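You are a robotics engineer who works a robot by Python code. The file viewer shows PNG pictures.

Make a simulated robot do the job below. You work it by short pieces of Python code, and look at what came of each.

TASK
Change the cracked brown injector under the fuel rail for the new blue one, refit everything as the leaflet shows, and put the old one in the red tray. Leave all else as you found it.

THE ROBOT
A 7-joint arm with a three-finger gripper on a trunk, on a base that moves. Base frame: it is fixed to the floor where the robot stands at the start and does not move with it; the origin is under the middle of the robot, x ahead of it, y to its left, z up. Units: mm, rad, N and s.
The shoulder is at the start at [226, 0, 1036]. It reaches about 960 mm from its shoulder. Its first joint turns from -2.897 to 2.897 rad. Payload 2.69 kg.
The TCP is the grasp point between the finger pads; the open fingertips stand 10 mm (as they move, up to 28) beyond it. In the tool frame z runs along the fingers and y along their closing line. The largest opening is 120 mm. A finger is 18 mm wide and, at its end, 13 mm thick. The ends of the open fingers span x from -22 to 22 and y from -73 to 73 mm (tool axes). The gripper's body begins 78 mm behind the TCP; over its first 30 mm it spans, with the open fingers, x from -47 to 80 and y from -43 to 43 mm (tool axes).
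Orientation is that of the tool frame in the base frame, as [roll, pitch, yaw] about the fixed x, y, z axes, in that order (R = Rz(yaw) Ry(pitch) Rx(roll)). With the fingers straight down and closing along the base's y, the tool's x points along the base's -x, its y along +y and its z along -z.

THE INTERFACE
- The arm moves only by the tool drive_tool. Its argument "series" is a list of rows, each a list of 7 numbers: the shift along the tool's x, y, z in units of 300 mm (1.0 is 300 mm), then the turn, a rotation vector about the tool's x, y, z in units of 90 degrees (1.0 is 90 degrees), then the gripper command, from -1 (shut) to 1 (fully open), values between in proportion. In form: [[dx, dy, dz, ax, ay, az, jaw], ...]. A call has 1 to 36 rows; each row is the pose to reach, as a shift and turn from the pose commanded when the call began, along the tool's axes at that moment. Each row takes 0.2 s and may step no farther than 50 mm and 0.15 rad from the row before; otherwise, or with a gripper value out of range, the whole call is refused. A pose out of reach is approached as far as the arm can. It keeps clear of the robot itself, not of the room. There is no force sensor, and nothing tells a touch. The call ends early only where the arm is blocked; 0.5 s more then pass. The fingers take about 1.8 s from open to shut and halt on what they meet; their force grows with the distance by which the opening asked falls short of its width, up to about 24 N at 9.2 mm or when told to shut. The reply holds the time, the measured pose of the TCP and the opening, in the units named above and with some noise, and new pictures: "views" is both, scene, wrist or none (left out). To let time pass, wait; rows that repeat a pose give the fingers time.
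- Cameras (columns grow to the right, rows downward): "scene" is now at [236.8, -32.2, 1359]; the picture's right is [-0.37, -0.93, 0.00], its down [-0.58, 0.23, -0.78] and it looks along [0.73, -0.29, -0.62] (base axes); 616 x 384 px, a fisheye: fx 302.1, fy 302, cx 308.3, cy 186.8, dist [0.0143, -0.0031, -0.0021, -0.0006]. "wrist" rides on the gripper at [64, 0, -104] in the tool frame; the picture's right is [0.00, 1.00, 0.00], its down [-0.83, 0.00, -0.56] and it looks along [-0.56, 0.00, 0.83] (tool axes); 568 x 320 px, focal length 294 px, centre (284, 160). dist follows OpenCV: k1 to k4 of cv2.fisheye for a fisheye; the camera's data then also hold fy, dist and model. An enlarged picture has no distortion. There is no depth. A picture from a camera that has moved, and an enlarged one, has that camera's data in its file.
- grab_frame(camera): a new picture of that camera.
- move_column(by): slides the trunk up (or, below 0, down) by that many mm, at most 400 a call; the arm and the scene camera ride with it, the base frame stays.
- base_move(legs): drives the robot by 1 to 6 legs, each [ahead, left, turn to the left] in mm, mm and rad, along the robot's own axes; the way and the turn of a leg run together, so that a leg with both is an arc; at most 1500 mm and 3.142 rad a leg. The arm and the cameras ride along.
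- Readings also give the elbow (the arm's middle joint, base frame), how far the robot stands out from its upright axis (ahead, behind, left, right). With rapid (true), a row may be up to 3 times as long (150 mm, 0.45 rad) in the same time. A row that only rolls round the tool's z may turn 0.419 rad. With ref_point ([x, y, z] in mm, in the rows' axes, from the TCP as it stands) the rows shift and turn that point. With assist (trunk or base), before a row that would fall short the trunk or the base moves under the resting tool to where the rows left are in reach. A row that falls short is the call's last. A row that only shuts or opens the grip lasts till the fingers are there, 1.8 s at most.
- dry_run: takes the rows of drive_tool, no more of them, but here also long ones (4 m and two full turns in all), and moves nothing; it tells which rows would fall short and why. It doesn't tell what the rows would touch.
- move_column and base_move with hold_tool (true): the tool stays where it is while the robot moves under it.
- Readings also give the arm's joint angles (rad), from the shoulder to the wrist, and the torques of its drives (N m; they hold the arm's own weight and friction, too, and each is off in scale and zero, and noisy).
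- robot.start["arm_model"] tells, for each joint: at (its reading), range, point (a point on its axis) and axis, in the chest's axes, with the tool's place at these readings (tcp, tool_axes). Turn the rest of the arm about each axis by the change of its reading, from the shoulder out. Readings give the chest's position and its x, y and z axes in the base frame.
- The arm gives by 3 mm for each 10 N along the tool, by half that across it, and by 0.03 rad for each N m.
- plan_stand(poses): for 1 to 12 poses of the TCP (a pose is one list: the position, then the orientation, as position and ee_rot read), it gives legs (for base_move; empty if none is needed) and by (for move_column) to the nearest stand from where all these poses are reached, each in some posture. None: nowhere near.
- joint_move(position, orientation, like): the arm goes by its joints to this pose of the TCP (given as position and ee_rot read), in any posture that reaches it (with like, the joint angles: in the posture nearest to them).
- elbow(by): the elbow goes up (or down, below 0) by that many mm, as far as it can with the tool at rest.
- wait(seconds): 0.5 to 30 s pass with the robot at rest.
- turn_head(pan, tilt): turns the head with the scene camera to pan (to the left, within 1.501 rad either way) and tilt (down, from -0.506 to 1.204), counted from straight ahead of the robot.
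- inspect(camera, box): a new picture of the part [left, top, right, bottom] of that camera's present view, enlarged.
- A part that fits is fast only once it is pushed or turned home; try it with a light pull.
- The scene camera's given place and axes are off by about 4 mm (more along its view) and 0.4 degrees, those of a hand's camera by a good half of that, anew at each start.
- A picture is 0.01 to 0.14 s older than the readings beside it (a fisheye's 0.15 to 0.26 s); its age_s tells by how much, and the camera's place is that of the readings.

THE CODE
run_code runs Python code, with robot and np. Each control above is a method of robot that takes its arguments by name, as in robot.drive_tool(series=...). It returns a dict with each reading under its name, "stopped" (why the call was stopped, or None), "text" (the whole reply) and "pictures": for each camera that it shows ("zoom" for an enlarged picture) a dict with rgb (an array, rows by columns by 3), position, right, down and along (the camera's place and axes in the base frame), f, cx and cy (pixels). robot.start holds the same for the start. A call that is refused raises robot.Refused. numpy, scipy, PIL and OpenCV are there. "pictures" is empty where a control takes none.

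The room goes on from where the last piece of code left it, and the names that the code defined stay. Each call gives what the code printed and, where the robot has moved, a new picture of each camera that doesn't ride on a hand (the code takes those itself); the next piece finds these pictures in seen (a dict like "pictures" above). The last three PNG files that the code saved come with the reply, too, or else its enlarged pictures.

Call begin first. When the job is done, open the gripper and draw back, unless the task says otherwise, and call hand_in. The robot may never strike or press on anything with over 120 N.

Request:
begin()

```text
The code runs in /workdir/runs/start0.
clock: 0.0
position: [368.4, -281.1, 1069.9]
ee_rot: [-3.141, 0.001, -3.14]
grip_width: 120.0
joint angles: [-0.049, 1.876, 0.922, 2.114, 0.941, 1.916, 0.86]
joint torques: [0.02, 13.4, -5.98, -6.81, 0.09, -0.15, -0.04]
elbow: [564.6, -12.5, 1166.0]
trunk travel left (down, up): [-613.0, 0.0]
robot x, y, heading: [1.1, 1.0, -0.002]
stands out: [640.0, 306.0, 306.0, 363.0]
chest position: [126.4, 0.0, 1036.6]
chest axes: [[1.0, 0.0, 0.0], [0.0, 1.0, 0.0], [0.0, 0.0, 1.0]]
head pan, tilt: [-0.379, 0.67]
at 0 s; pictures: scene
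```

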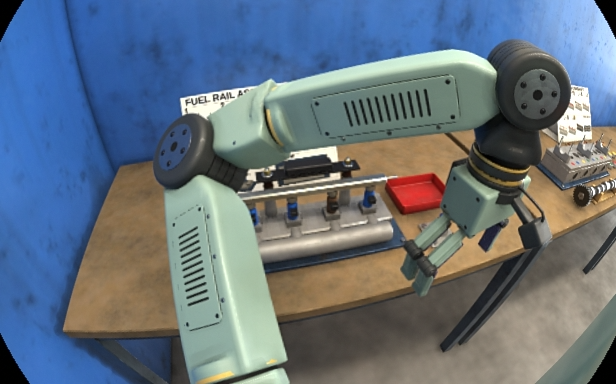

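```python
import json
from PIL import Image
s=robot.start
for k,v in s.items():
    if k!='pictures': print(k, v)
for c,p in s['pictures'].items():
    print(c,{k:v for k,v in p.items() if k!='rgb'})
r=robot.grab_frame(camera='wrist')
p=r['pictures']['wrist']
print({k:v for k,v in p.items() if k!='rgb'})
Image.fromarray(p['rgb']).save('w.png')
```

```text
stopped None
text clock: 0.0
position: [368.4, -281.1, 1069.9]
ee_rot: [-3.141, 0.001, -3.14]
grip_width: 120.0
joint angles: [-0.049, 1.876, 0.922, 2.114, 0.941, 1.916, 0.86]
joint torques: [0.02, 13.4, -5.98, -6.81, 0.09, -0.15, -0.04]
elbow: [564.6, -12.5, 1166.0]
trunk travel left (down, up): [-613.0, 0.0]
robot x, y, heading: [1.1, 1.0, -0.002]
stands out: [640.0, 306.0, 306.0, 363.0]
chest position: [126.4, 0.0, 1036.6]
chest axes: [[1.0, 0.0, 0.0], [0.0, 1.0, 0.0], [0.0, 0.0, 1.0]]
head pan, tilt: [-0.379, 0.67]
clock 0.0
position [368.4, -281.1, 1069.9]
ee_rot [-3.141, 0.001, -3.14]
grip_width 120.0
joint angles [-0.049, 1.876, 0.922, 2.114, 0.941, 1.916, 0.86]
joint torques [0.02, 13.4, -5.98, -6.81, 0.09, -0.15, -0.04]
elbow [564.6, -12.5, 1166.0]
trunk travel left (down, up) [-613.0, 0.0]
robot x, y, heading [1.1, 1.0, -0.002]
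stands out [640.0, 306.0, 306.0, 363.0]
chest position [126.4, 0.0, 1036.6]
chest axes [[1.0, 0.0, 0.0], [0.0, 1.0, 0.0], [0.0, 0.0, 1.0]]
head pan, tilt [-0.379, 0.67]
arm_model {'at': [-0.04957, 1.87571, 0.92206, 2.11394, 0.94021, 1.91567, 0.86027], 'range': [[-2.86234, 2.86234], [-1.15192, 2.16421], [-2.56563, 2.56563], [0.03491, 2.56563], [-2.86234, 2.86234], [-2.00713, 2.00713], [-3.00197, 3.00197]], 'point': [[100.0, 0.0, 100.0], [100.0, 0.0, 0.0], [202.9, 5.1, 32.4], [438.0, -11.4, 128.4], [393.4, -106.8, 187.0], [243.2, -281.5, 269.7], [243.2, -281.5, 199.7]], 'axis': [[0.0, 0.0, -1.0], [0.0495, -0.9988, 0.0], [0.9527, 0.0472, 0.3003], [0.2689, -0.5916, -0.7601], [-0.6138, -0.7134, 0.3381], [0.758, -0.6522, -0.0001], [-0.0001, 0.0, -1.0]], 'slides': [False, False, False, False, False, False, False], 'tcp': [243.2, -281.5, 34.3], 'tool_axes': [[-1.0, 0.0, 0.0001], [0.0, 1.0, 0.0], [-0.0001, 0.0, -1.0]]}
scene {'position': array([ 236.8,  -32.2, 1359. ]), 'right': array([-0.3703, -0.9289,  0.    ]), 'down': array([-0.5775,  0.2302, -0.7832]), 'along': array([ 0.7275, -0.2901, -0.6217]), 'f': 302.1, 'cx': 308.3, 'cy': 186.8, 'fy': 302.0, 'dist': array([ 0.0143, -0.0031, -0.0021, -0.0006]), 'model': 'fisheye', 'age_s': 0.255}
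wrist {'position': array([ 305.4, -281.9, 1173. ]), 'right': array([-1.e-03,  1.e+00, -4.e-04]), 'down': array([0.8319, 0.0011, 0.5549]), 'along': array([ 5.550e-01,  1.000e-04, -8.319e-01]), 'f': 294.2, 'cx': 284.0, 'cy': 160.0, 'age_s': 0.051}
{'position': array([ 305.4, -281.9, 1173. ]), 'right': array([-1.e-03,  1.e+00, -4.e-04]), 'down': array([0.8319, 0.0011, 0.5549]), 'along': array([ 5.550e-01,  1.000e-04, -8.319e-01]), 'f': 294.2, 'cx': 284.0, 'cy': 160.0, 'age_s': 0.051}
at 0 s; pictures: w.png
```

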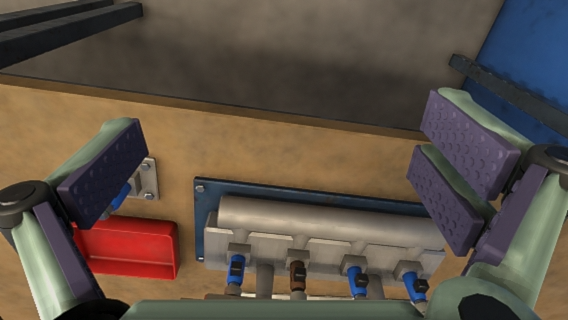

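```python
import cv2
from scipy.spatial.transform import Rotation as Rot
np.set_printoptions(precision=3,suppress=True,linewidth=150)
ST={'r':robot.start}
def upd(r):
    if 'position' in r: ST['r']=r
    return r
def Rm(e): return Rot.from_euler('xyz',e).as_matrix()
def pose():
    r=ST['r']; return np.array(r['position'],float), Rm(r['ee_rot'])
def save(p,name,scale=1,rot=False):
    im=Image.fromarray(p['rgb'])
    if scale!=1: im=im.resize((int(im.width*scale),int(im.height*scale)),Image.LANCZOS)
    if rot: im=im.rotate(180)
    im.save(name)
def ray(p,u,v):
    if p.get('model')=='fisheye':
        K=np.array([[p['f'],0,p['cx']],[0,p['fy'],p['cy']],[0,0,1]])
        x,y=cv2.fisheye.undistortPoints(np.array([[[u,v]]],float),K,np.array(p['dist'],float))[0,0]
    else:
        x=(u-p['cx'])/p['f']; y=(v-p['cy'])/p.get('fy',p['f'])
    d=np.array(p['along'])+x*np.array(p['right'])+y*np.array(p['down'])
    return np.array(p['position'],float), d/np.linalg.norm(d)
def onz(p,u,v,z):
    o,d=ray(p,u,v); return o+d*(z-o[2])/d[2]
def proj(p,X):
    X=np.array(X,float)-p['position']
    c=np.array([X@p['right'],X@p['down'],X@p['along']])
    if p.get('model')=='fisheye':
        K=np.array([[p['f'],0,p['cx']],[0,p['fy'],p['cy']],[0,0,1]])
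        return cv2.fisheye.distortPoints((c[:2]/c[2]).reshape(1,1,2),K,np.array(p['dist'],float))[0,0]
    return np.array([p['cx']+p['f']*c[0]/c[2],p['cy']+p.get('fy',p['f'])*c[1]/c[2]])
def tri(*obs):
    A=np.zeros((3,3));b=np.zeros(3);L=[]
    for p,u,v in obs:
        o,d=ray(p,u,v);M=np.eye(3)-np.outer(d,d);A+=M;b+=M@o;L.append((o,M))
    X=np.linalg.solve(A,b)
    return X,np.array([np.linalg.norm(M@(X-o)) for o,M in L])
S0=robot.start['pictures']['scene']; W0=p
r=robot.inspect(camera='scene',box=[230,130,470,280]); print(r['text']); Z0=r['pictures']['zoom']; print({k:v for k,v in Z0.items() if k!='rgb'},Z0['rgb'].shape)
save(Z0,'z.png')
print(tri((S0,333,203),(W0,298,272)))
print(tri((S0,403,244),(W0,200,188)))
```

```text
2.30 times; it has an f, cx and cy of its own
{'position': array([ 236.8,  -32.2, 1359. ]), 'right': array([-0.37 , -0.929,  0.   ]), 'down': array([-0.578,  0.23 , -0.783]), 'along': array([ 0.728, -0.29 , -0.622]), 'f': 696.0, 'cx': 190.1, 'cy': 258.2, 'age_s': 0.255} (616, 616, 3)
(array([ 673.179, -263.692,  917.178]), array([5.3, 5.3]))
(array([ 567.57 , -399.549,  844.413]), array([4.545, 4.545]))
at 0 s; pictures: z.png
```

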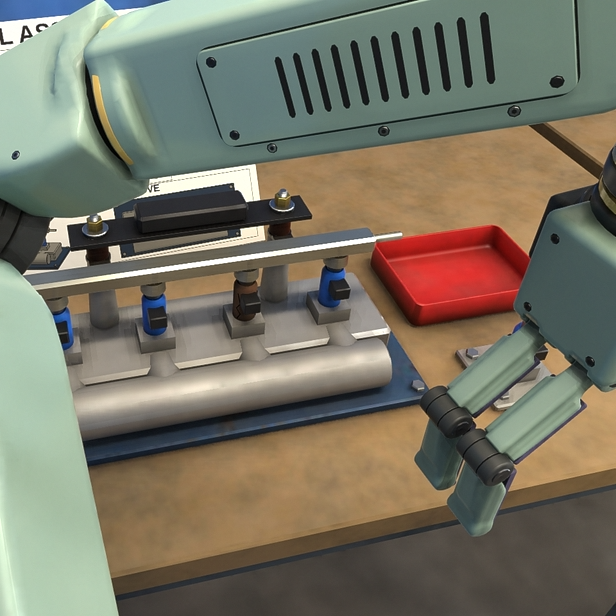

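```python
CMD={'p':np.array(robot.start['position'],float),'R':Rm([np.pi,0,np.pi]),'jaw':1.0}
RD=Rm([np.pi,0,np.pi])
def brief(r):
    print('t',r['clock'],'pos',r['position'],'rot',r['ee_rot'],'w',r['grip_width'],'stop',r['stopped'])
    print('   q',r['joint angles'],'tq',r['joint torques'],'elb',r['elbow'],'chest',r['chest position'])
def rows_for(way,step=40,astep=0.12,p0=None,R0=None):
    # way: list of (pos,R,jaw)
    p0=CMD['p'] if p0 is None else p0; R0=CMD['R'] if R0 is None else R0
    out=[];pp=p0;RR=R0;jj=CMD['jaw']
    for p,R,j in way:
        p=pp if p is None else np.array(p,float); R=RR if R is None else R; j=jj if j is None else j
        rv=Rot.from_matrix(RR.T@R).as_rotvec()
        n=max(1,int(np.ceil(np.linalg.norm(p-pp)/step-1e-6)),int(np.ceil(np.linalg.norm(rv)/astep-1e-6)))
        for i in range(1,n+1):
            out.append((pp+(p-pp)*i/n,RR@Rot.from_rotvec(rv*i/n).as_matrix(),j))
        pp,RR,jj=p,R,j
    return out
def enc(abs_rows,p0,R0):
    return [list(map(float,np.r_[R0.T@(p-p0)/300,Rot.from_matrix(R0.T@R).as_rotvec()/(np.pi/2),j])) for p,R,j in abs_rows]
def sync():
    CMD['p'],CMD['R']=pose()
def run_rows(A,views='none',quiet=False,**kw):
    r=None
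    while A:
        n=36
        # keep the turn of one call below 3 rad
        for i,(p,R,j) in enumerate(A[:36]):
            if np.linalg.norm(Rot.from_matrix(CMD['R'].T@R).as_rotvec())>2.9: n=i;break
        ch,A=A[:n],A[n:]
        r=upd(robot.drive_tool(series=enc(ch,CMD['p'],CMD['R']),views=views if not A else 'none',**kw))
        CMD['p'],CMD['R'],CMD['jaw']=ch[-1]
        if r['stopped']:
            print('STOPPED',r['text']); sync(); break
    if not quiet: brief(r)
    return r
def go(p=None,R=None,jaw=None,step=40,astep=0.12,**kw):
    return run_rows(rows_for([(p,R,jaw)],step,astep),**kw)
def dry(way,step=40,astep=0.12):
    A=rows_for(way,1e4,10)
    r=robot.dry_run(series=enc(A,CMD['p'],CMD['R'])); print(r['text']); return r
dry([([300,-560,1120],None,None)])
r=go([300,-560,1120])
print(r['text'])
r=upd(robot.turn_head(pan=-0.15,tilt=0.55))
```

```text
every row is in reach
t 2.1 pos [299.4, -559.8, 1120.6] rot [3.137, -0.001, 3.141] w 120.0 stop None
   q [0.805, 2.075, 1.391, 1.101, 1.173, 1.941, 1.114] tq [0.0, 21.39, -6.14, -4.23, 0.2, -0.15, -0.13] elb [416.8, -248.1, 1215.4] chest [126.4, -0.7, 1035.2]
clock: 2.1
position: [299.4, -559.8, 1120.6]
ee_rot: [3.137, -0.001, 3.141]
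grip_width: 120.0
joint angles: [0.805, 2.075, 1.391, 1.101, 1.173, 1.941, 1.114]
joint torques: [0.0, 21.39, -6.14, -4.23, 0.2, -0.15, -0.13]
elbow: [416.8, -248.1, 1215.4]
joints allow a turn about the tool's z of: [1.92, -4.014]
trunk travel left (down, up): [-613.0, 0.0]
robot x, y, heading: [1.1, 1.0, -0.002]
stands out: [488.0, 306.0, 306.0, 641.0]
chest position: [126.4, -0.7, 1035.2]
chest axes: [[1.0, 0.0001, -0.0001], [-0.0001, 1.0, -0.0002], [0.0001, 0.0002, 1.0]]
head pan, tilt: [-0.379, 0.67]
at 3 s; pictures: scene
```

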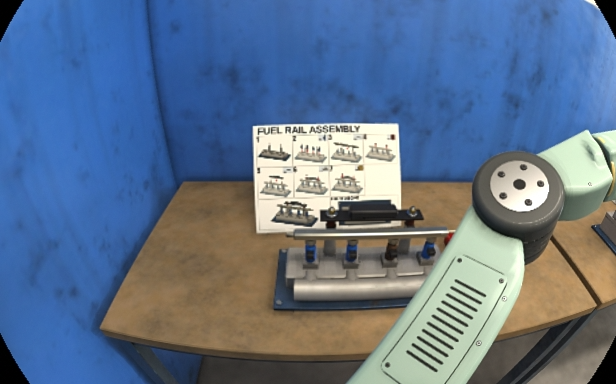

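```python
S1=seen['scene']
def zoom(cam,box,name=None,scale=1,rot=False):
    r=robot.inspect(camera=cam,box=[int(b) for b in box]); z=r['pictures']['zoom']
    if name: save(z,name,scale,rot)
    return z
Z1=zoom('scene',[248,112,408,240],'a.png',1.7)
Z2=zoom('scene',[270,185,460,320],'b.png',1.7)
```

```text
at 3 s; pictures: a.png, b.png
```

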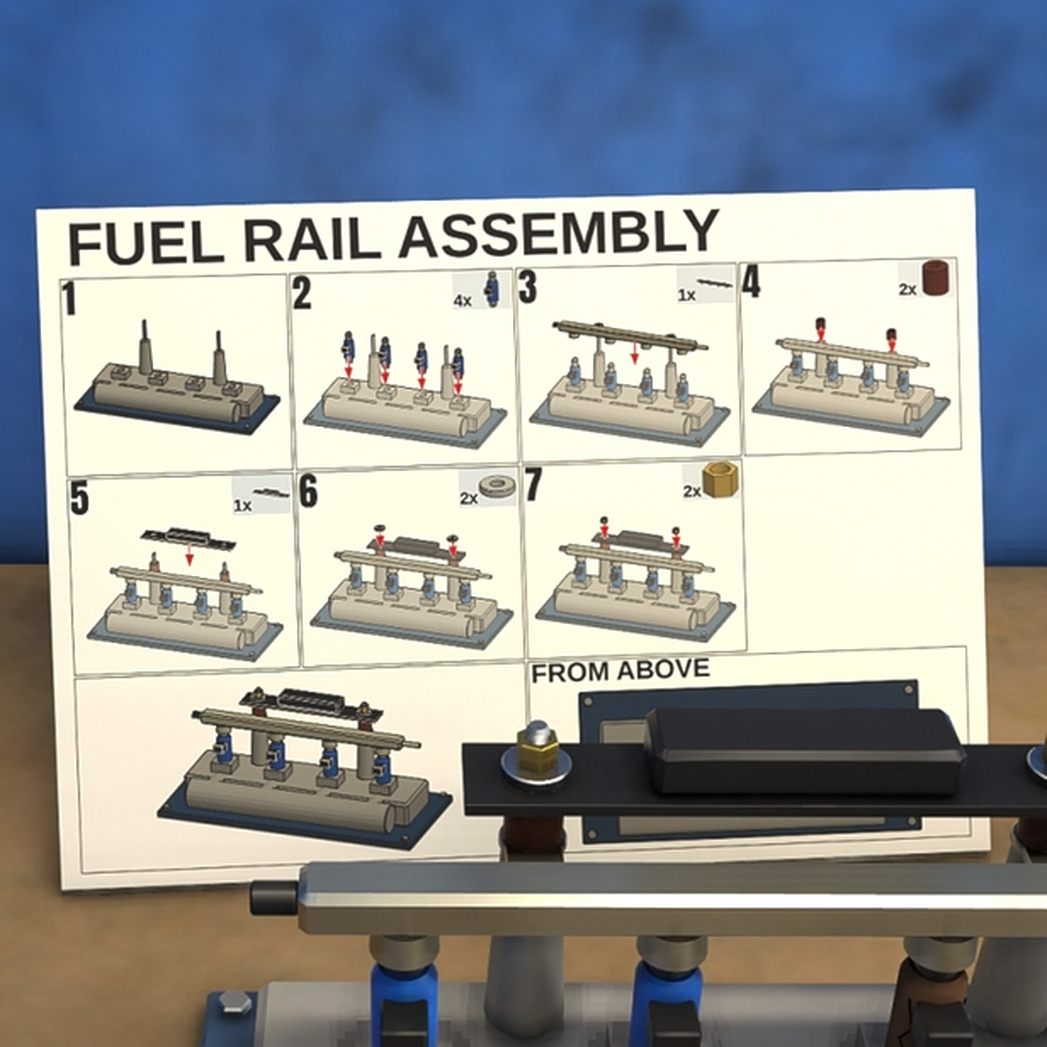

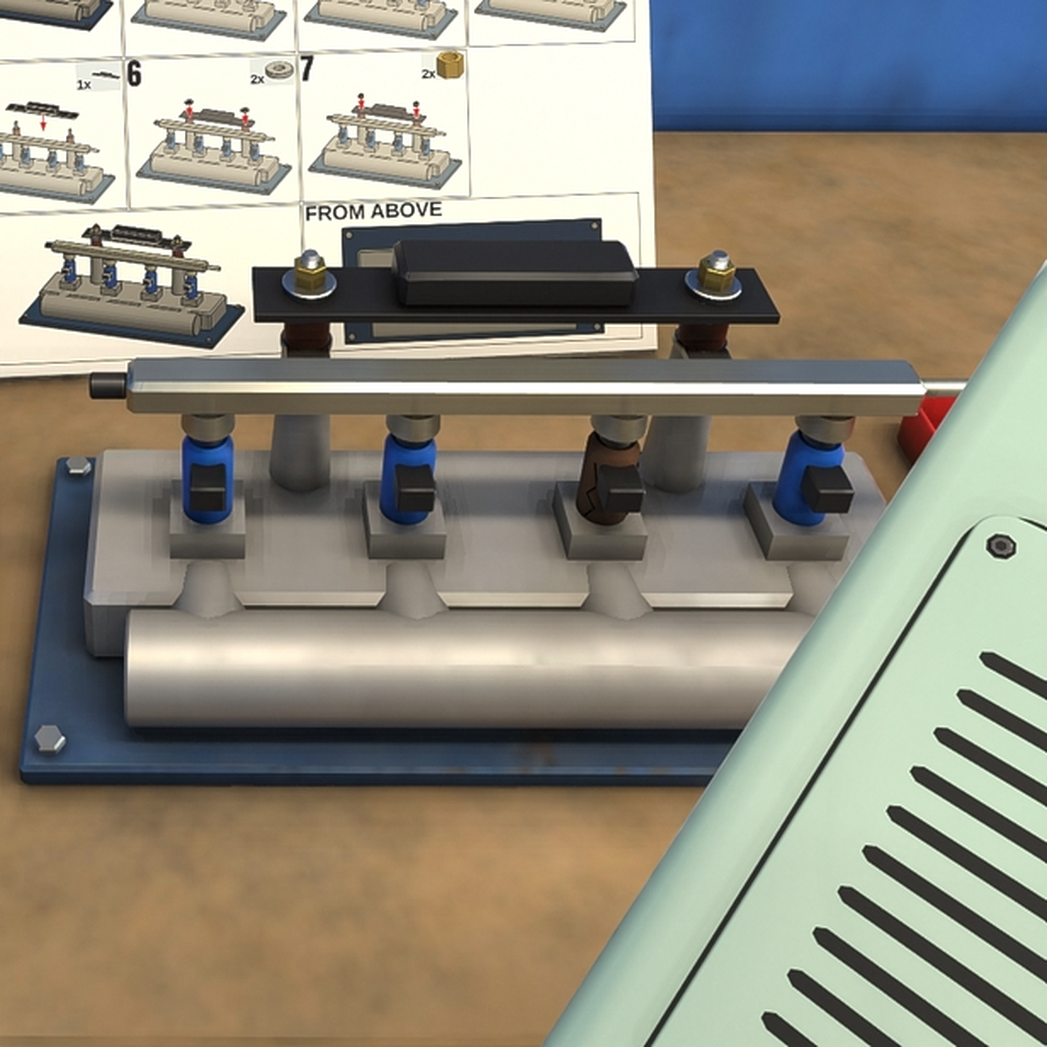

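```python
zoom('scene',[252,130,330,200],'a.png',1.7)
zoom('scene',[325,128,403,200],'b.png',1.7)
zoom('scene',[262,188,332,238],'c.png',1.7)
```

```text
at 3 s; pictures: a.png, b.png, c.png
```

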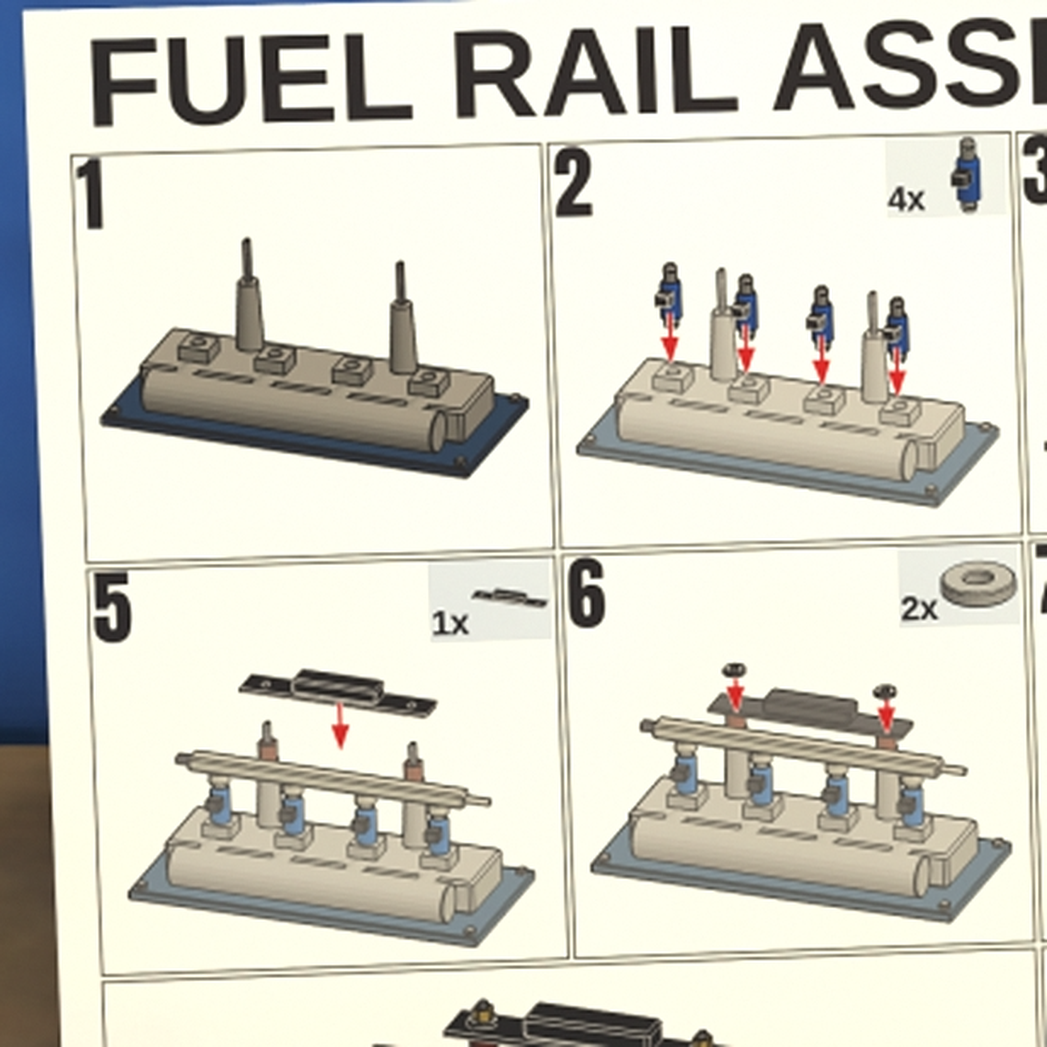

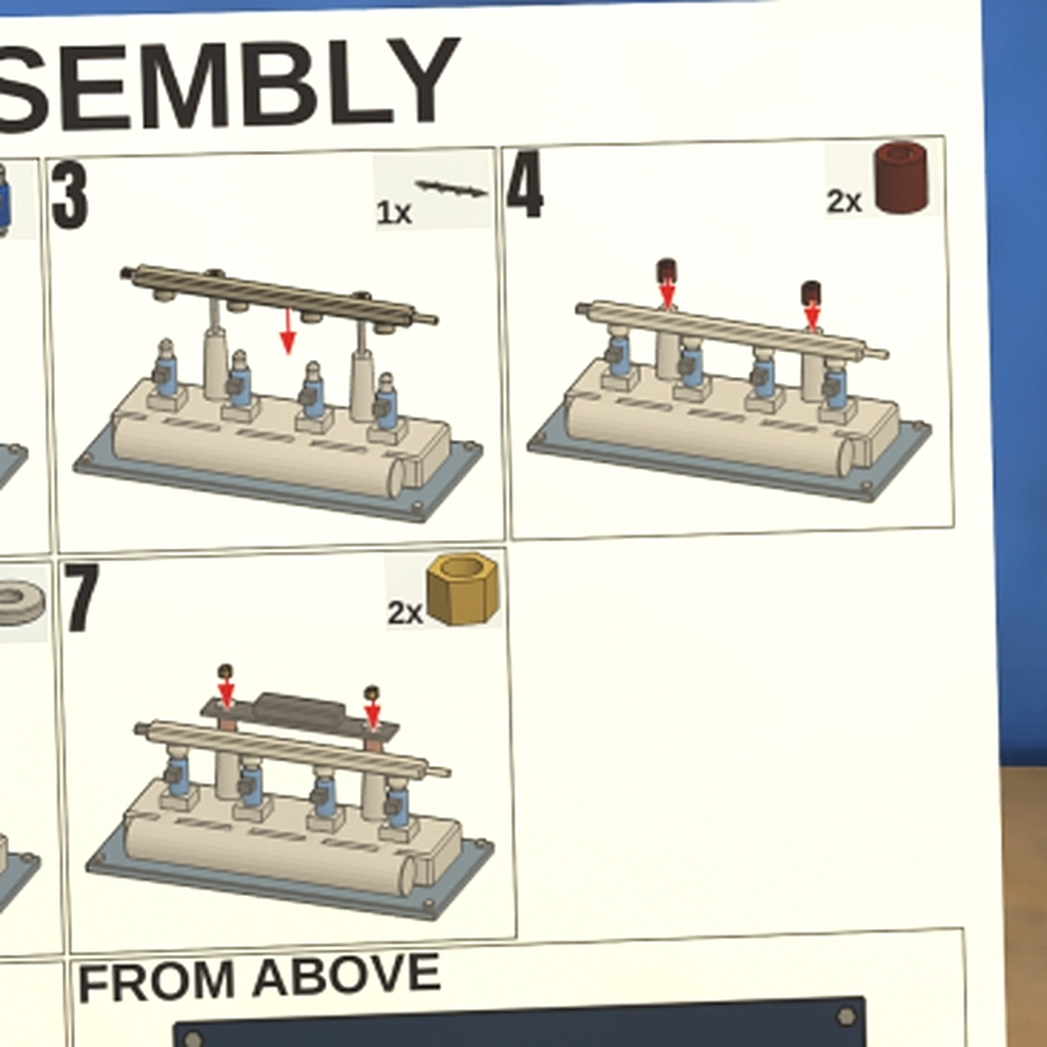

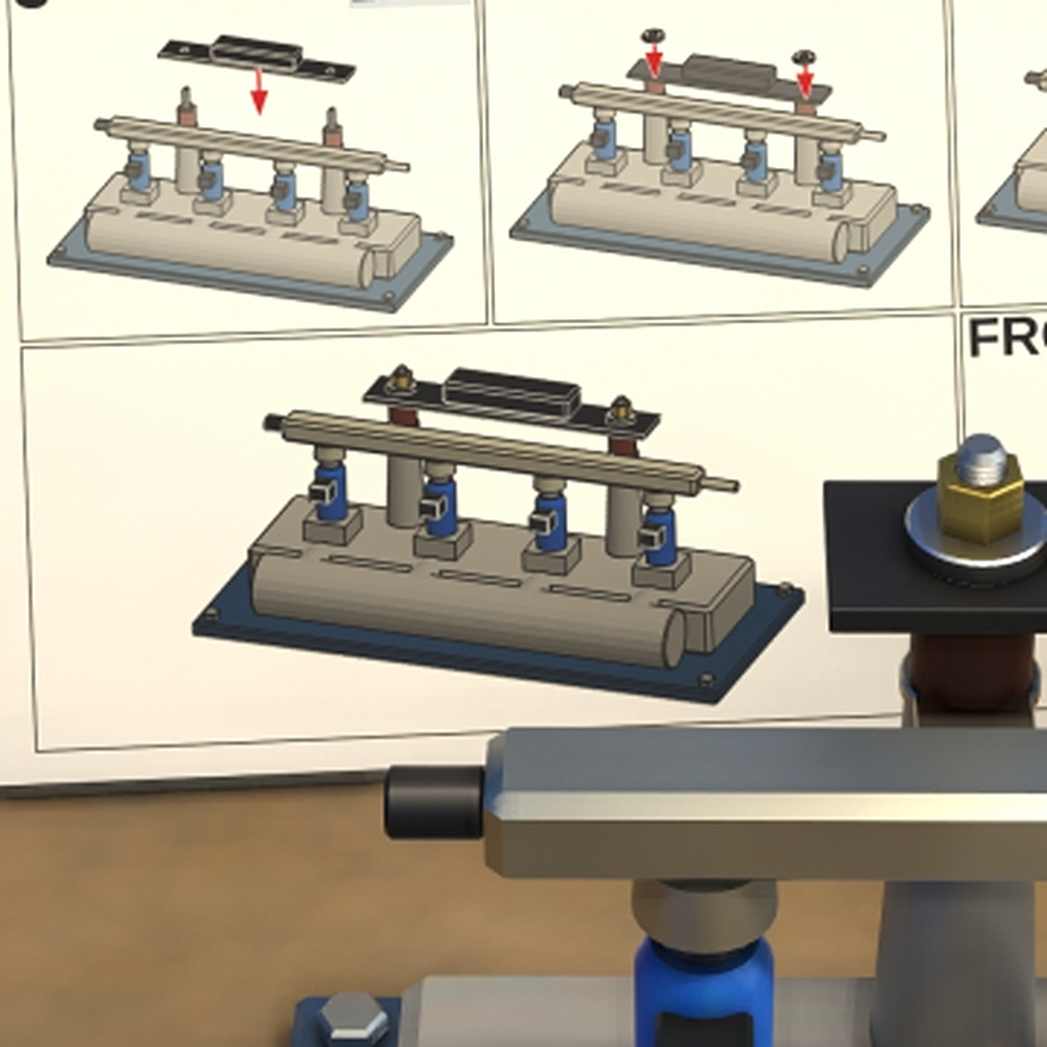

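```python
def wrist(name=None,scale=2,rot=False):
    r=upd(robot.grab_frame(camera='wrist')); p=r['pictures']['wrist']
    if name: save(p,name,scale,rot)
    return p
dry([([480,-500,1150],None,None)])
go([480,-500,1150])
W1=wrist('a.png',2)
```

```text
every row is in reach
t 4.8 pos [481.2, -500.1, 1150.6] rot [-3.142, -0.002, 3.141] w 120.0 stop None
   q [0.504, 2.082, 1.33, 1.023, 1.22, 2.018, 1.47] tq [0.18, 22.1, -5.63, -4.15, 0.28, 0.07, 0.0] elb [482.5, -181.9, 1216.2] chest [126.1, -1.0, 1035.2]
at 5 s; pictures: scene, a.png
```

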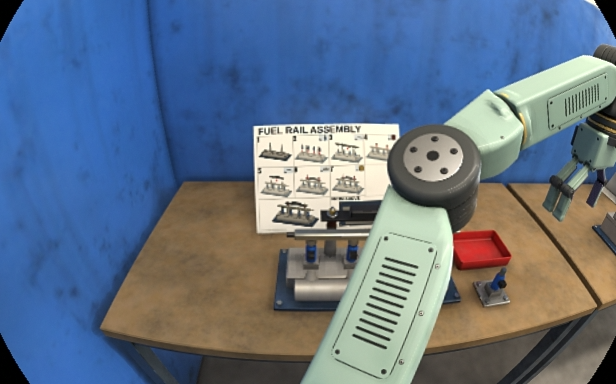

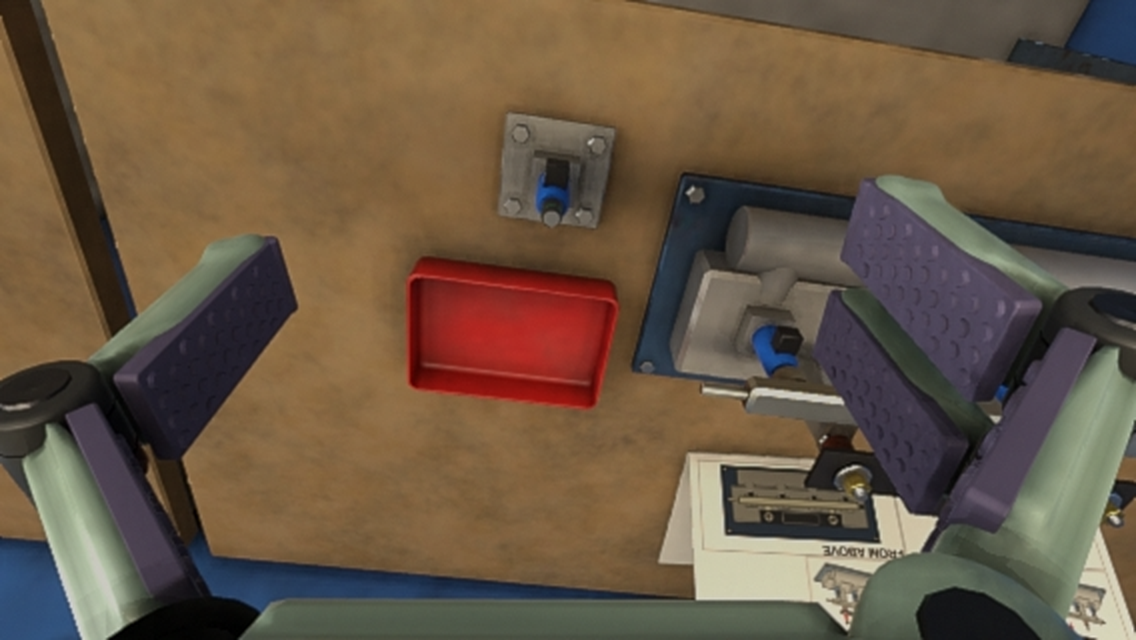

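```python
S2=seen['scene']
zoom('wrist',[350,222,450,280],'a.png',1.7,True)
Zi=zoom('wrist',[240,48,315,120],'b.png',1.5)
Zs=zoom('scene',[445,220,525,312],'c.png',1.5)
```

```text
at 5 s; pictures: a.png, b.png, c.png
```

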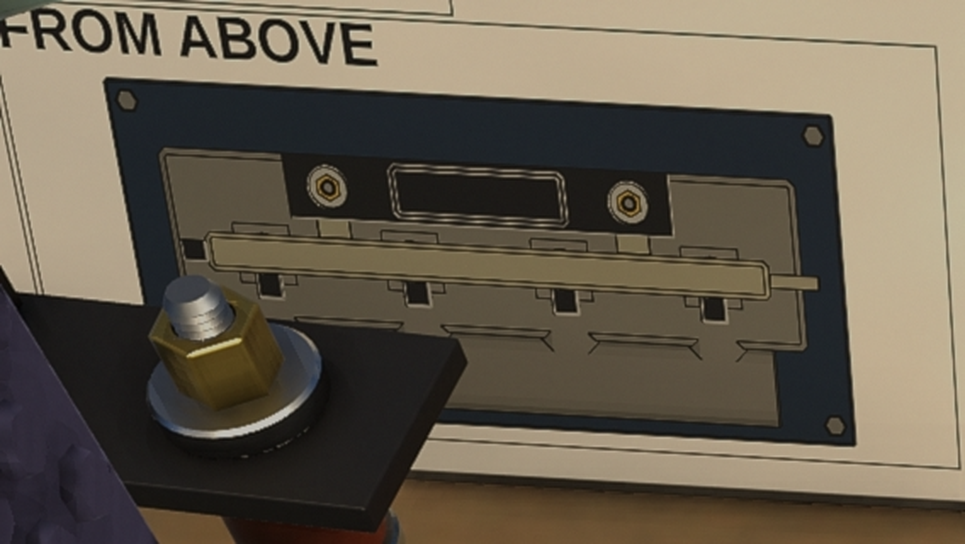

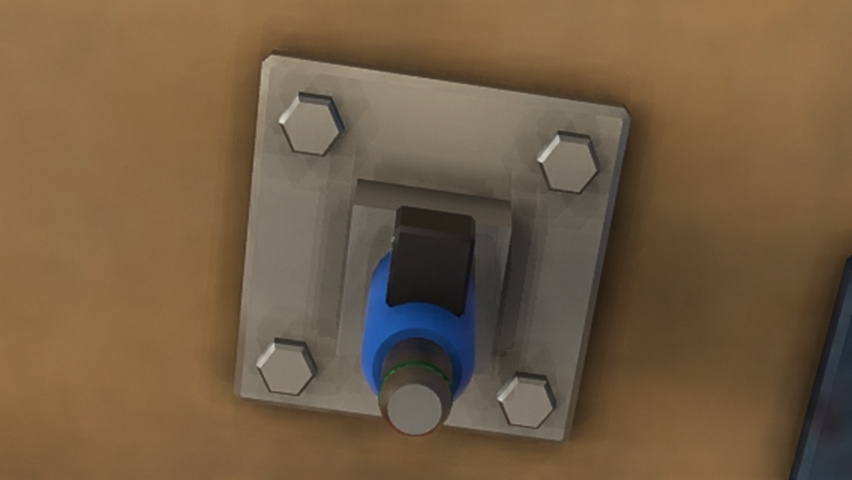

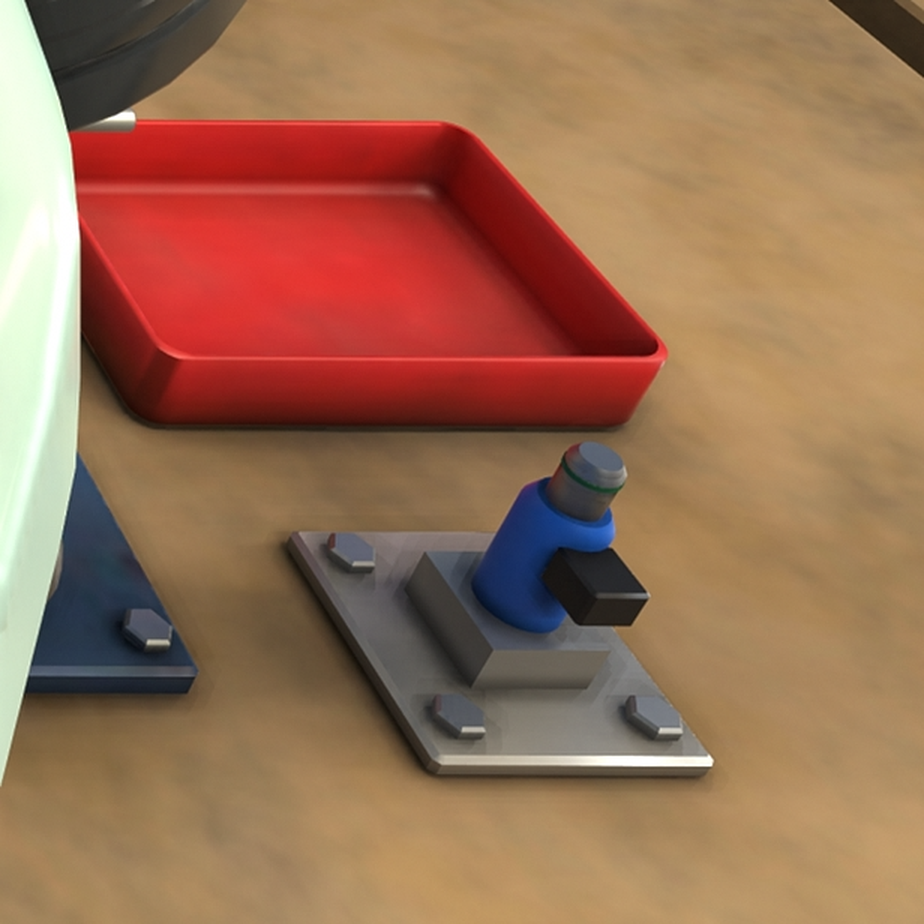

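```python
k=1.5
print('inj top',tri((Zi,413/k,408/k),(Zs,600/k,462/k)))
print('bolt',tri((Zi,310/k,125/k),(Zs,653/k,713/k)))
print('bolt',tri((Zi,567/k,163/k),(Zs,457/k,713/k)))
print('bolt',tri((Zi,526/k,402/k),(Zs,351/k,549/k)))
print('plate bolt',tri((W1,696/2,194/2),(Zs,146/k,625/k)))
print('nut R',tri((W1,859/2,492/2),(Z2,718/1.7,258/1.7)))
print('nut L',tri((W1,1117/2,519/2),(Z2,309/1.7,256/1.7)))
print('tray',tri((W1,422/2,259/2),(Zs,664/k,352/k)))
print('leaflet',tri((W1,689/2,453/2),(Z1,990/1.7,850/1.7)))
```

```text
inj top (array([ 566.358, -511.901,  909.062]), array([1.822, 1.822]))
bolt (array([ 535.517, -535.124,  835.029]), array([1.159, 1.159]))
bolt (array([ 543.747, -480.428,  834.658]), array([0.837, 0.837]))
bolt (array([ 597.666, -488.161,  836.527]), array([1.082, 1.082]))
plate bolt (array([ 578.813, -406.534,  840.41 ]), array([0.034, 0.034]))
nut R (array([ 715.926, -314.072, 1001.976]), array([1.351, 1.351]))
nut L (array([ 739.784, -138.045, 1004.209]), array([2.027, 2.027]))
tray (array([ 621.881, -607.011,  870.711]), array([3.763, 3.763]))
leaflet (array([ 856.089, -377.649,  832.948]), array([0.404, 0.404]))
at 5 s; pictures: none, as the robot has not moved
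```

```python
r=robot.grab_frame(camera='wrist'); print(r.keys(), r['text'])
for i in range(5):
    r=upd(robot.wait(seconds=0.5)); p=robot.grab_frame(camera='wrist')['pictures']['wrist']
    P,R=pose()
    print(r['position'],r['ee_rot'],r['joint angles'],r['joint torques'],p['position'],p['along'], R.T@(p['position']-P))
print(CMD)
```

```text
dict_keys(['stopped', 'text', 'taken', 'pictures']) taken
[481.7, -500.2, 1150.6] [-3.142, 0.0, -3.14] [0.506, 2.082, 1.33, 1.021, 1.22, 2.018, 1.471] [-0.2, 21.86, -5.63, -3.72, 0.18, -0.14, -0.05] [ 416.2 -501.1 1253.1] [ 0.556  0.002 -0.831] [  65.501   -0.754 -102.5  ]
[481.7, -500.2, 1150.6] [-3.142, 0.0, -3.14] [0.506, 2.082, 1.33, 1.021, 1.22, 2.018, 1.471] [0.02, 21.58, -5.82, -3.48, 0.13, -0.05, -0.06] [ 416.2 -501.2 1253.1] [ 0.556  0.002 -0.831] [  65.502   -0.854 -102.5  ]
[481.7, -500.2, 1150.6] [-3.142, 0.0, -3.14] [0.506, 2.082, 1.33, 1.021, 1.22, 2.018, 1.471] [-0.31, 21.67, -5.85, -4.01, 0.17, -0.04, -0.05] [ 416.2 -501.2 1253.1] [ 0.556  0.002 -0.831] [  65.502   -0.854 -102.5  ]
[481.7, -500.2, 1150.6] [-3.142, 0.0, -3.14] [0.506, 2.082, 1.33, 1.021, 1.22, 2.018, 1.471] [-0.2, 21.4, -5.69, -3.98, 0.14, -0.08, -0.01] [ 416.2 -501.2 1253.1] [ 0.556  0.002 -0.831] [  65.502   -0.854 -102.5  ]
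[481.7, -500.2, 1150.6] [-3.142, 0.0, -3.14] [0.506, 2.082, 1.33, 1.021, 1.22, 2.018, 1.471] [0.22, 21.33, -5.86, -3.97, 0.22, -0.09, -0.05] [ 416.2 -501.2 1253.1] [ 0.556  0.002 -0.831] [  65.502   -0.854 -102.5  ]
{'p': array([ 480., -500., 1150.]), 'R': array([[-1.,  0.,  0.],
       [ 0.,  1.,  0.],
       [ 0.,  0., -1.]]), 'jaw': 1.0}
at 7 s; pictures: scene
```

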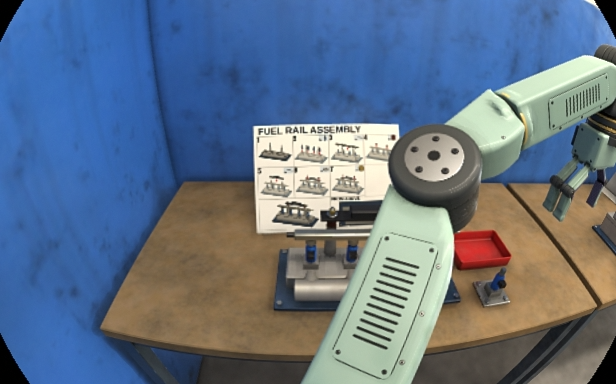

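```python
def Rz(a): return Rot.from_euler('z',a).as_matrix()
PSI=-0.135
def RT(yaw=0.0): return Rz(PSI+yaw)@RD
LOG=[]
def camR(p): return np.c_[p['right'],p['down'],p['along']]
def logit(p):
    P,R=pose(); LOG.append(dict(cp=CMD['p'].copy(),cR=CMD['R'].copy(),P=P,R=R,cam=np.array(p['position']),camR=camR(p),q=ST['r']['joint angles']))
    print('cam in cmd',CMD['R'].T@(p['position']-CMD['p']),'in read',R.T@(p['position']-P),'along',CMD['R'].T@p['along'],'right',CMD['R'].T@p['right'])
dry([([716,-314,1090],RT(),None)])
go([600,-400,1150],RT())
r=go([716,-314,1090]); print(r['text'])
robot.wait(seconds=0.5)
W2=wrist('a.png',2); logit(W2)
```

```text
every row is in reach
t 8.6 pos [601.2, -400.1, 1149.3] rot [3.141, -0.001, 3.006] w 120.0 stop None
   q [0.178, 2.072, 1.29, 1.101, 1.21, 2.019, 1.84] tq [0.39, 21.3, -5.75, -3.15, 0.27, 0.04, -0.04] elb [526.3, -90.1, 1217.1] chest [126.1, 0.8, 1037.3]
t 9.8 pos [717.9, -315.1, 1090.2] rot [3.141, -0.001, 3.006] w 120.0 stop None
   q [-0.03, 1.96, 1.323, 1.096, 1.314, 1.957, 2.11] tq [-0.41, 23.35, -6.64, -2.93, 0.23, -0.17, -0.08] elb [556.8, -25.3, 1180.1] chest [126.1, 0.7, 1037.3]
clock: 9.8
position: [717.9, -315.1, 1090.2]
ee_rot: [3.141, -0.001, 3.006]
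grip_width: 120.0
joint angles: [-0.03, 1.96, 1.323, 1.096, 1.314, 1.957, 2.11]
joint torques: [-0.41, 23.35, -6.64, -2.93, 0.23, -0.17, -0.08]
elbow: [556.8, -25.3, 1180.1]
joints allow a turn about the tool's z of: [0.873, -5.061]
trunk travel left (down, up): [-613.0, 0.0]
robot x, y, heading: [1.1, 1.0, -0.002]
stands out: [766.0, 306.0, 306.0, 396.0]
chest position: [126.1, 0.7, 1037.3]
chest axes: [[1.0, -0.0001, 0.0002], [0.0001, 1.0, 0.0002], [-0.0002, -0.0002, 1.0]]
head pan, tilt: [-0.15, 0.55]
cam in cmd [  62.914   -1.178 -104.2  ] in read [  65.048   -0.321 -103.935] along [-0.558  0.006  0.83 ] right [ 0.007  1.    -0.002]
at 10 s; pictures: scene, a.png
```

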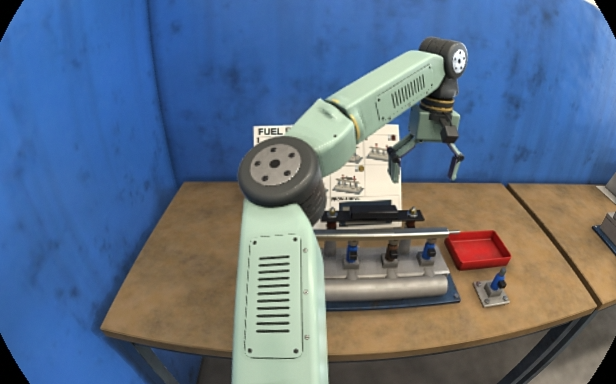

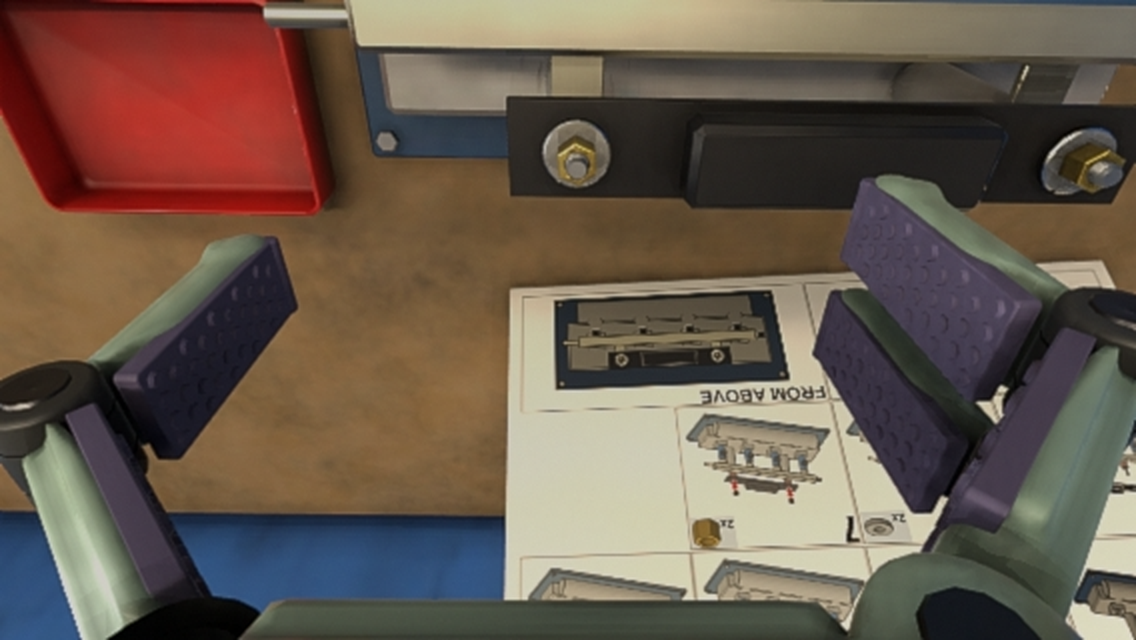

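```python
from PIL import ImageDraw
def zat(X,half=24,cam='wrist',p=None):
    if p is None:
        p=robot.grab_frame(camera=cam)['pictures'][cam]
    u,v=proj(p,X); H,Wd=p['rgb'].shape[:2]
    hx=half; hy=half if cam=='scene' else half*320/568
    u=min(max(u,hx),Wd-hx); v=min(max(v,hy),H-hy)
    return zoom(cam,[round(u-hx),round(v-hy),round(u+hx),round(v+hy)])
def crop(z,X,half=60,scale=4,marks=()):
    u,v=proj(z,X); u0=int(round(u))-half; v0=int(round(v))-half
    im=Image.fromarray(z['rgb']).crop((u0,v0,u0+2*half,v0+2*half)).resize((2*half*scale,2*half*scale),Image.BICUBIC)
    d=ImageDraw.Draw(im)
    for M in marks:
        pts=[((proj(z,m)-[u0,v0])+0.5)*scale for m in np.atleast_2d(M)]
        for a in pts: d.ellipse([a[0]-1,a[1]-1,a[0]+1,a[1]+1],fill=(255,0,0))
    return im,(u0,v0,scale)
def montage(ims,name,cols=3):
    w=max(i.width for i in ims);h=max(i.height for i in ims);rows=(len(ims)+cols-1)//cols
    M=Image.new('RGB',(w*min(cols,len(ims)),h*rows))
    for i,im in enumerate(ims): M.paste(im,((i%cols)*w,(i//cols)*h))
    M.save(name)
def circ(C,r,n=24): 
    t=np.linspace(0,2*np.pi,n,endpoint=False); return np.array(C)+np.c_[r*np.cos(t),r*np.sin(t),0*t]
SR=np.array([716,-312,1003.]); SL=np.array([740,-138,1003.])
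V=[]
def view(X,half=45):
    upd(robot.wait(seconds=0.5)); w=wrist(); logit(w); z=zat(X,half,p=w); return dict(w=w,z=z,log=LOG[-1])
V.append(view(SR))
print(V[0]['z']['rgb'].shape,V[0]['z']['f'])
for p,yaw in [([716,-314,1050],0),([716,-314,1050],np.pi/2),([716,-314,1050],np.pi*0.95)]:
    go(p,RT(yaw)); V.append(view(SR))
montage([crop(v['z'],SR,100,2,[circ(SR,4)])[0] for v in V],'a.png',2)
save(V[2]['w'],'b.png',2);save(V[3]['w'],'c.png',2)
```

```text
cam in cmd [  62.999   -1.291 -104.2  ] in read [  64.742   -0.1   -103.665] along [-0.558  0.006  0.83 ] right [ 0.007  1.    -0.002]
(320, 568, 3) 1856.9
t 11.4 pos [717.6, -312.3, 1050.1] rot [3.14, 0.003, 3.008] w 120.0 stop None
   q [-0.072, 1.904, 1.339, 1.204, 1.332, 1.897, 2.065] tq [0.3, 22.46, -7.06, -3.32, 0.13, -0.02, 0.01] elb [564.0, -11.4, 1161.9] chest [126.0, 0.9, 1037.4]
cam in cmd [  63.918   -1.214 -103.5  ] in read [  65.473   -2.897 -103.67 ] along [-0.558  0.005  0.83 ] right [ 0.006  1.    -0.003]
t 15.0 pos [716.8, -314.6, 1051.1] rot [-3.14, 0.001, -1.7] w 120.0 stop None
   q [-0.089, 1.998, 1.47, 1.204, 1.199, 1.806, 0.52] tq [0.39, 22.43, -6.99, -5.0, 0.09, -0.05, 0.05] elb [553.5, -5.7, 1190.6] chest [126.5, 0.7, 1037.1]
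cam in cmd [  64.738   -1.123 -104.3  ] in read [  64.161   -0.071 -103.164] along [-0.556  0.003  0.831] right [0.007 1.    0.001]
t 18.3 pos [716.0, -313.0, 1050.0] rot [-3.141, 0.001, -0.288] w 120.0 stop None
   q [-0.091, 2.059, 1.562, 1.201, 1.115, 1.751, -0.867] tq [-0.16, 22.32, -6.59, -5.6, 0.05, -0.28, -0.05] elb [547.2, -5.3, 1207.4] chest [126.5, 0.7, 1036.7]
cam in cmd [  64.338    1.435 -104.3  ] in read [  64.792    2.237 -104.039] along [-0.556  0.004  0.831] right [0.008 1.    0.001]
at 19 s; pictures: scene, a.png, b.png, c.png
```

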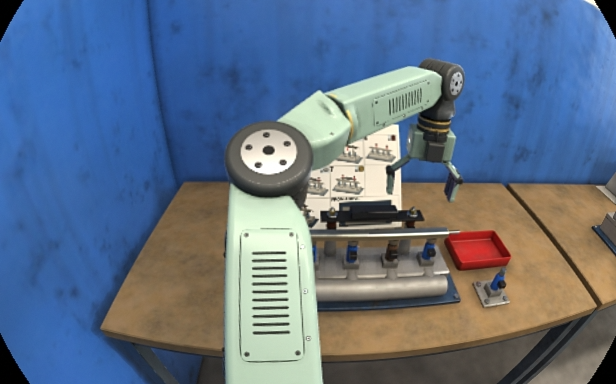

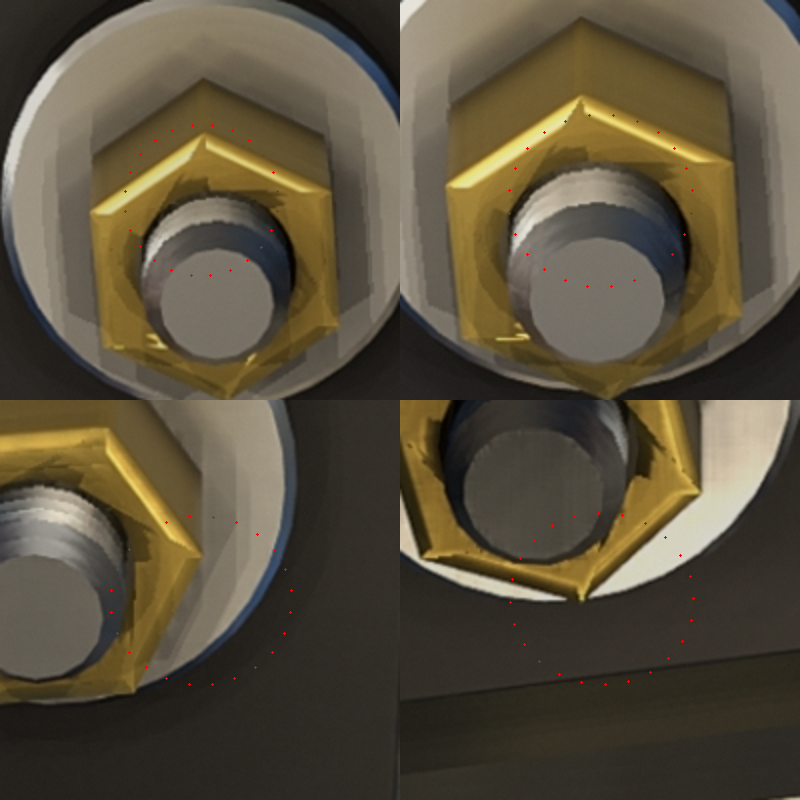

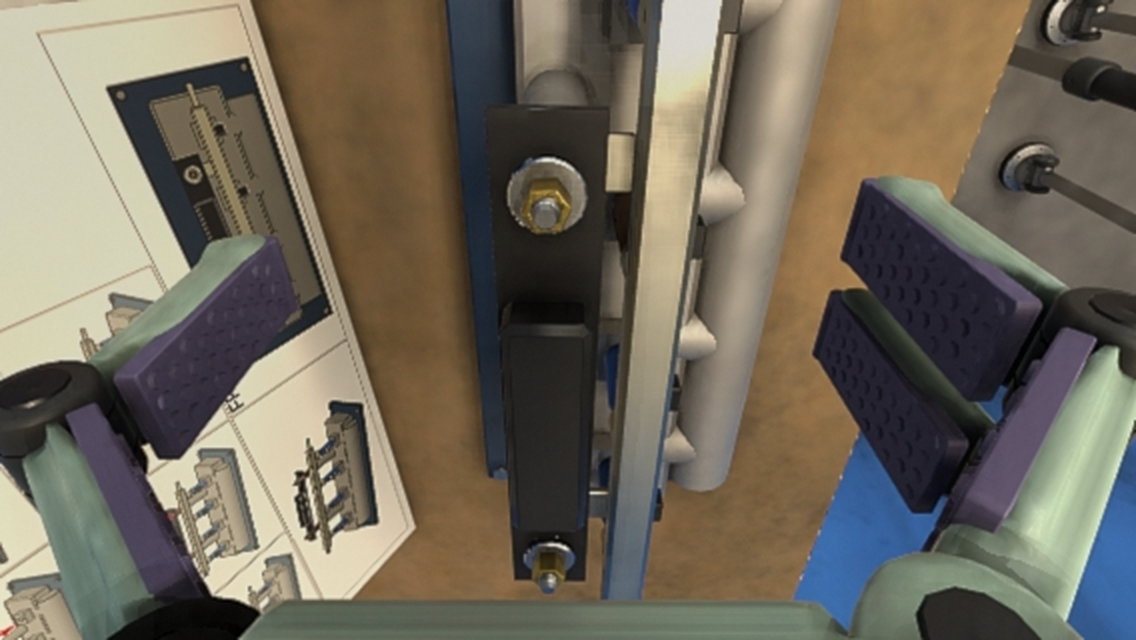

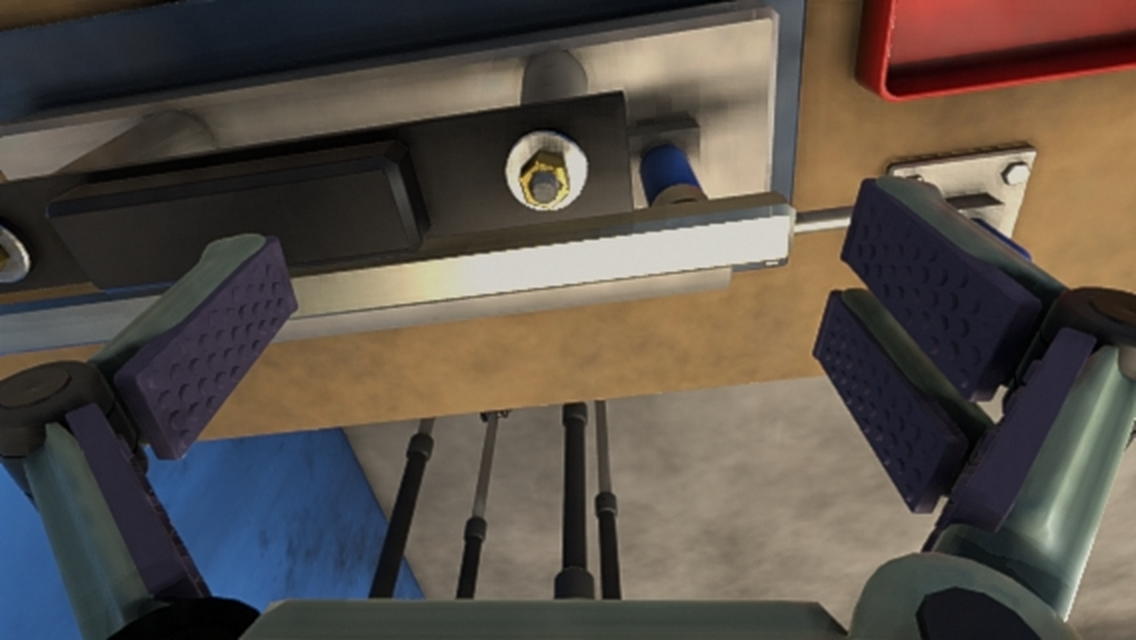

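```python
def uncrop(z,X,half,scale,a,b):
    u,v=proj(z,X); u0=int(round(u))-half; v0=int(round(v))-half
    return (z,u0+a/scale-0.5,v0+b/scale-0.5)
px=[(217,303),(197,298),(37,217),(133,94)]
OB=[uncrop(v['z'],SR,100,2,*a) for v,a in zip(V,px)]
X,res=tri(*OB); print(X,res)
for o in OB: print(onz(*o,X[2]), o[0]['position'], o[0]['cx'],o[0]['cy'])
for v in V: print(v['w']['position'],v['z']['position'],v['z']['along'])
```

```text
[ 721.849 -311.784 1002.402] [0.137 1.406 1.509 1.362]
[ 721.754 -311.887 1002.402] [ 653.4 -306.8 1194.2] 258.8 683.8
[ 720.71  -312.715 1002.402] [ 652.5 -306.6 1153.5] 258.9 520.8
[ 723.352 -311.939 1002.402] [ 708.4 -378.3 1154.3] 271.5 483.1
[ 721.268 -310.494 1002.402] [ 777.2 -333.9 1154.3] 328.2 507.1
[ 653.4 -306.8 1194.2] [ 653.4 -306.8 1194.2] [ 0.554 -0.069 -0.83 ]
[ 652.5 -306.6 1153.5] [ 652.5 -306.6 1153.5] [ 0.554 -0.07  -0.83 ]
[ 708.4 -378.3 1154.3] [ 708.4 -378.3 1154.3] [ 0.071  0.551 -0.832]
[ 777.2 -333.9 1154.3] [ 777.2 -333.9 1154.3] [-0.534  0.157 -0.831]
at 19 s; pictures: none, as the robot has not moved
```

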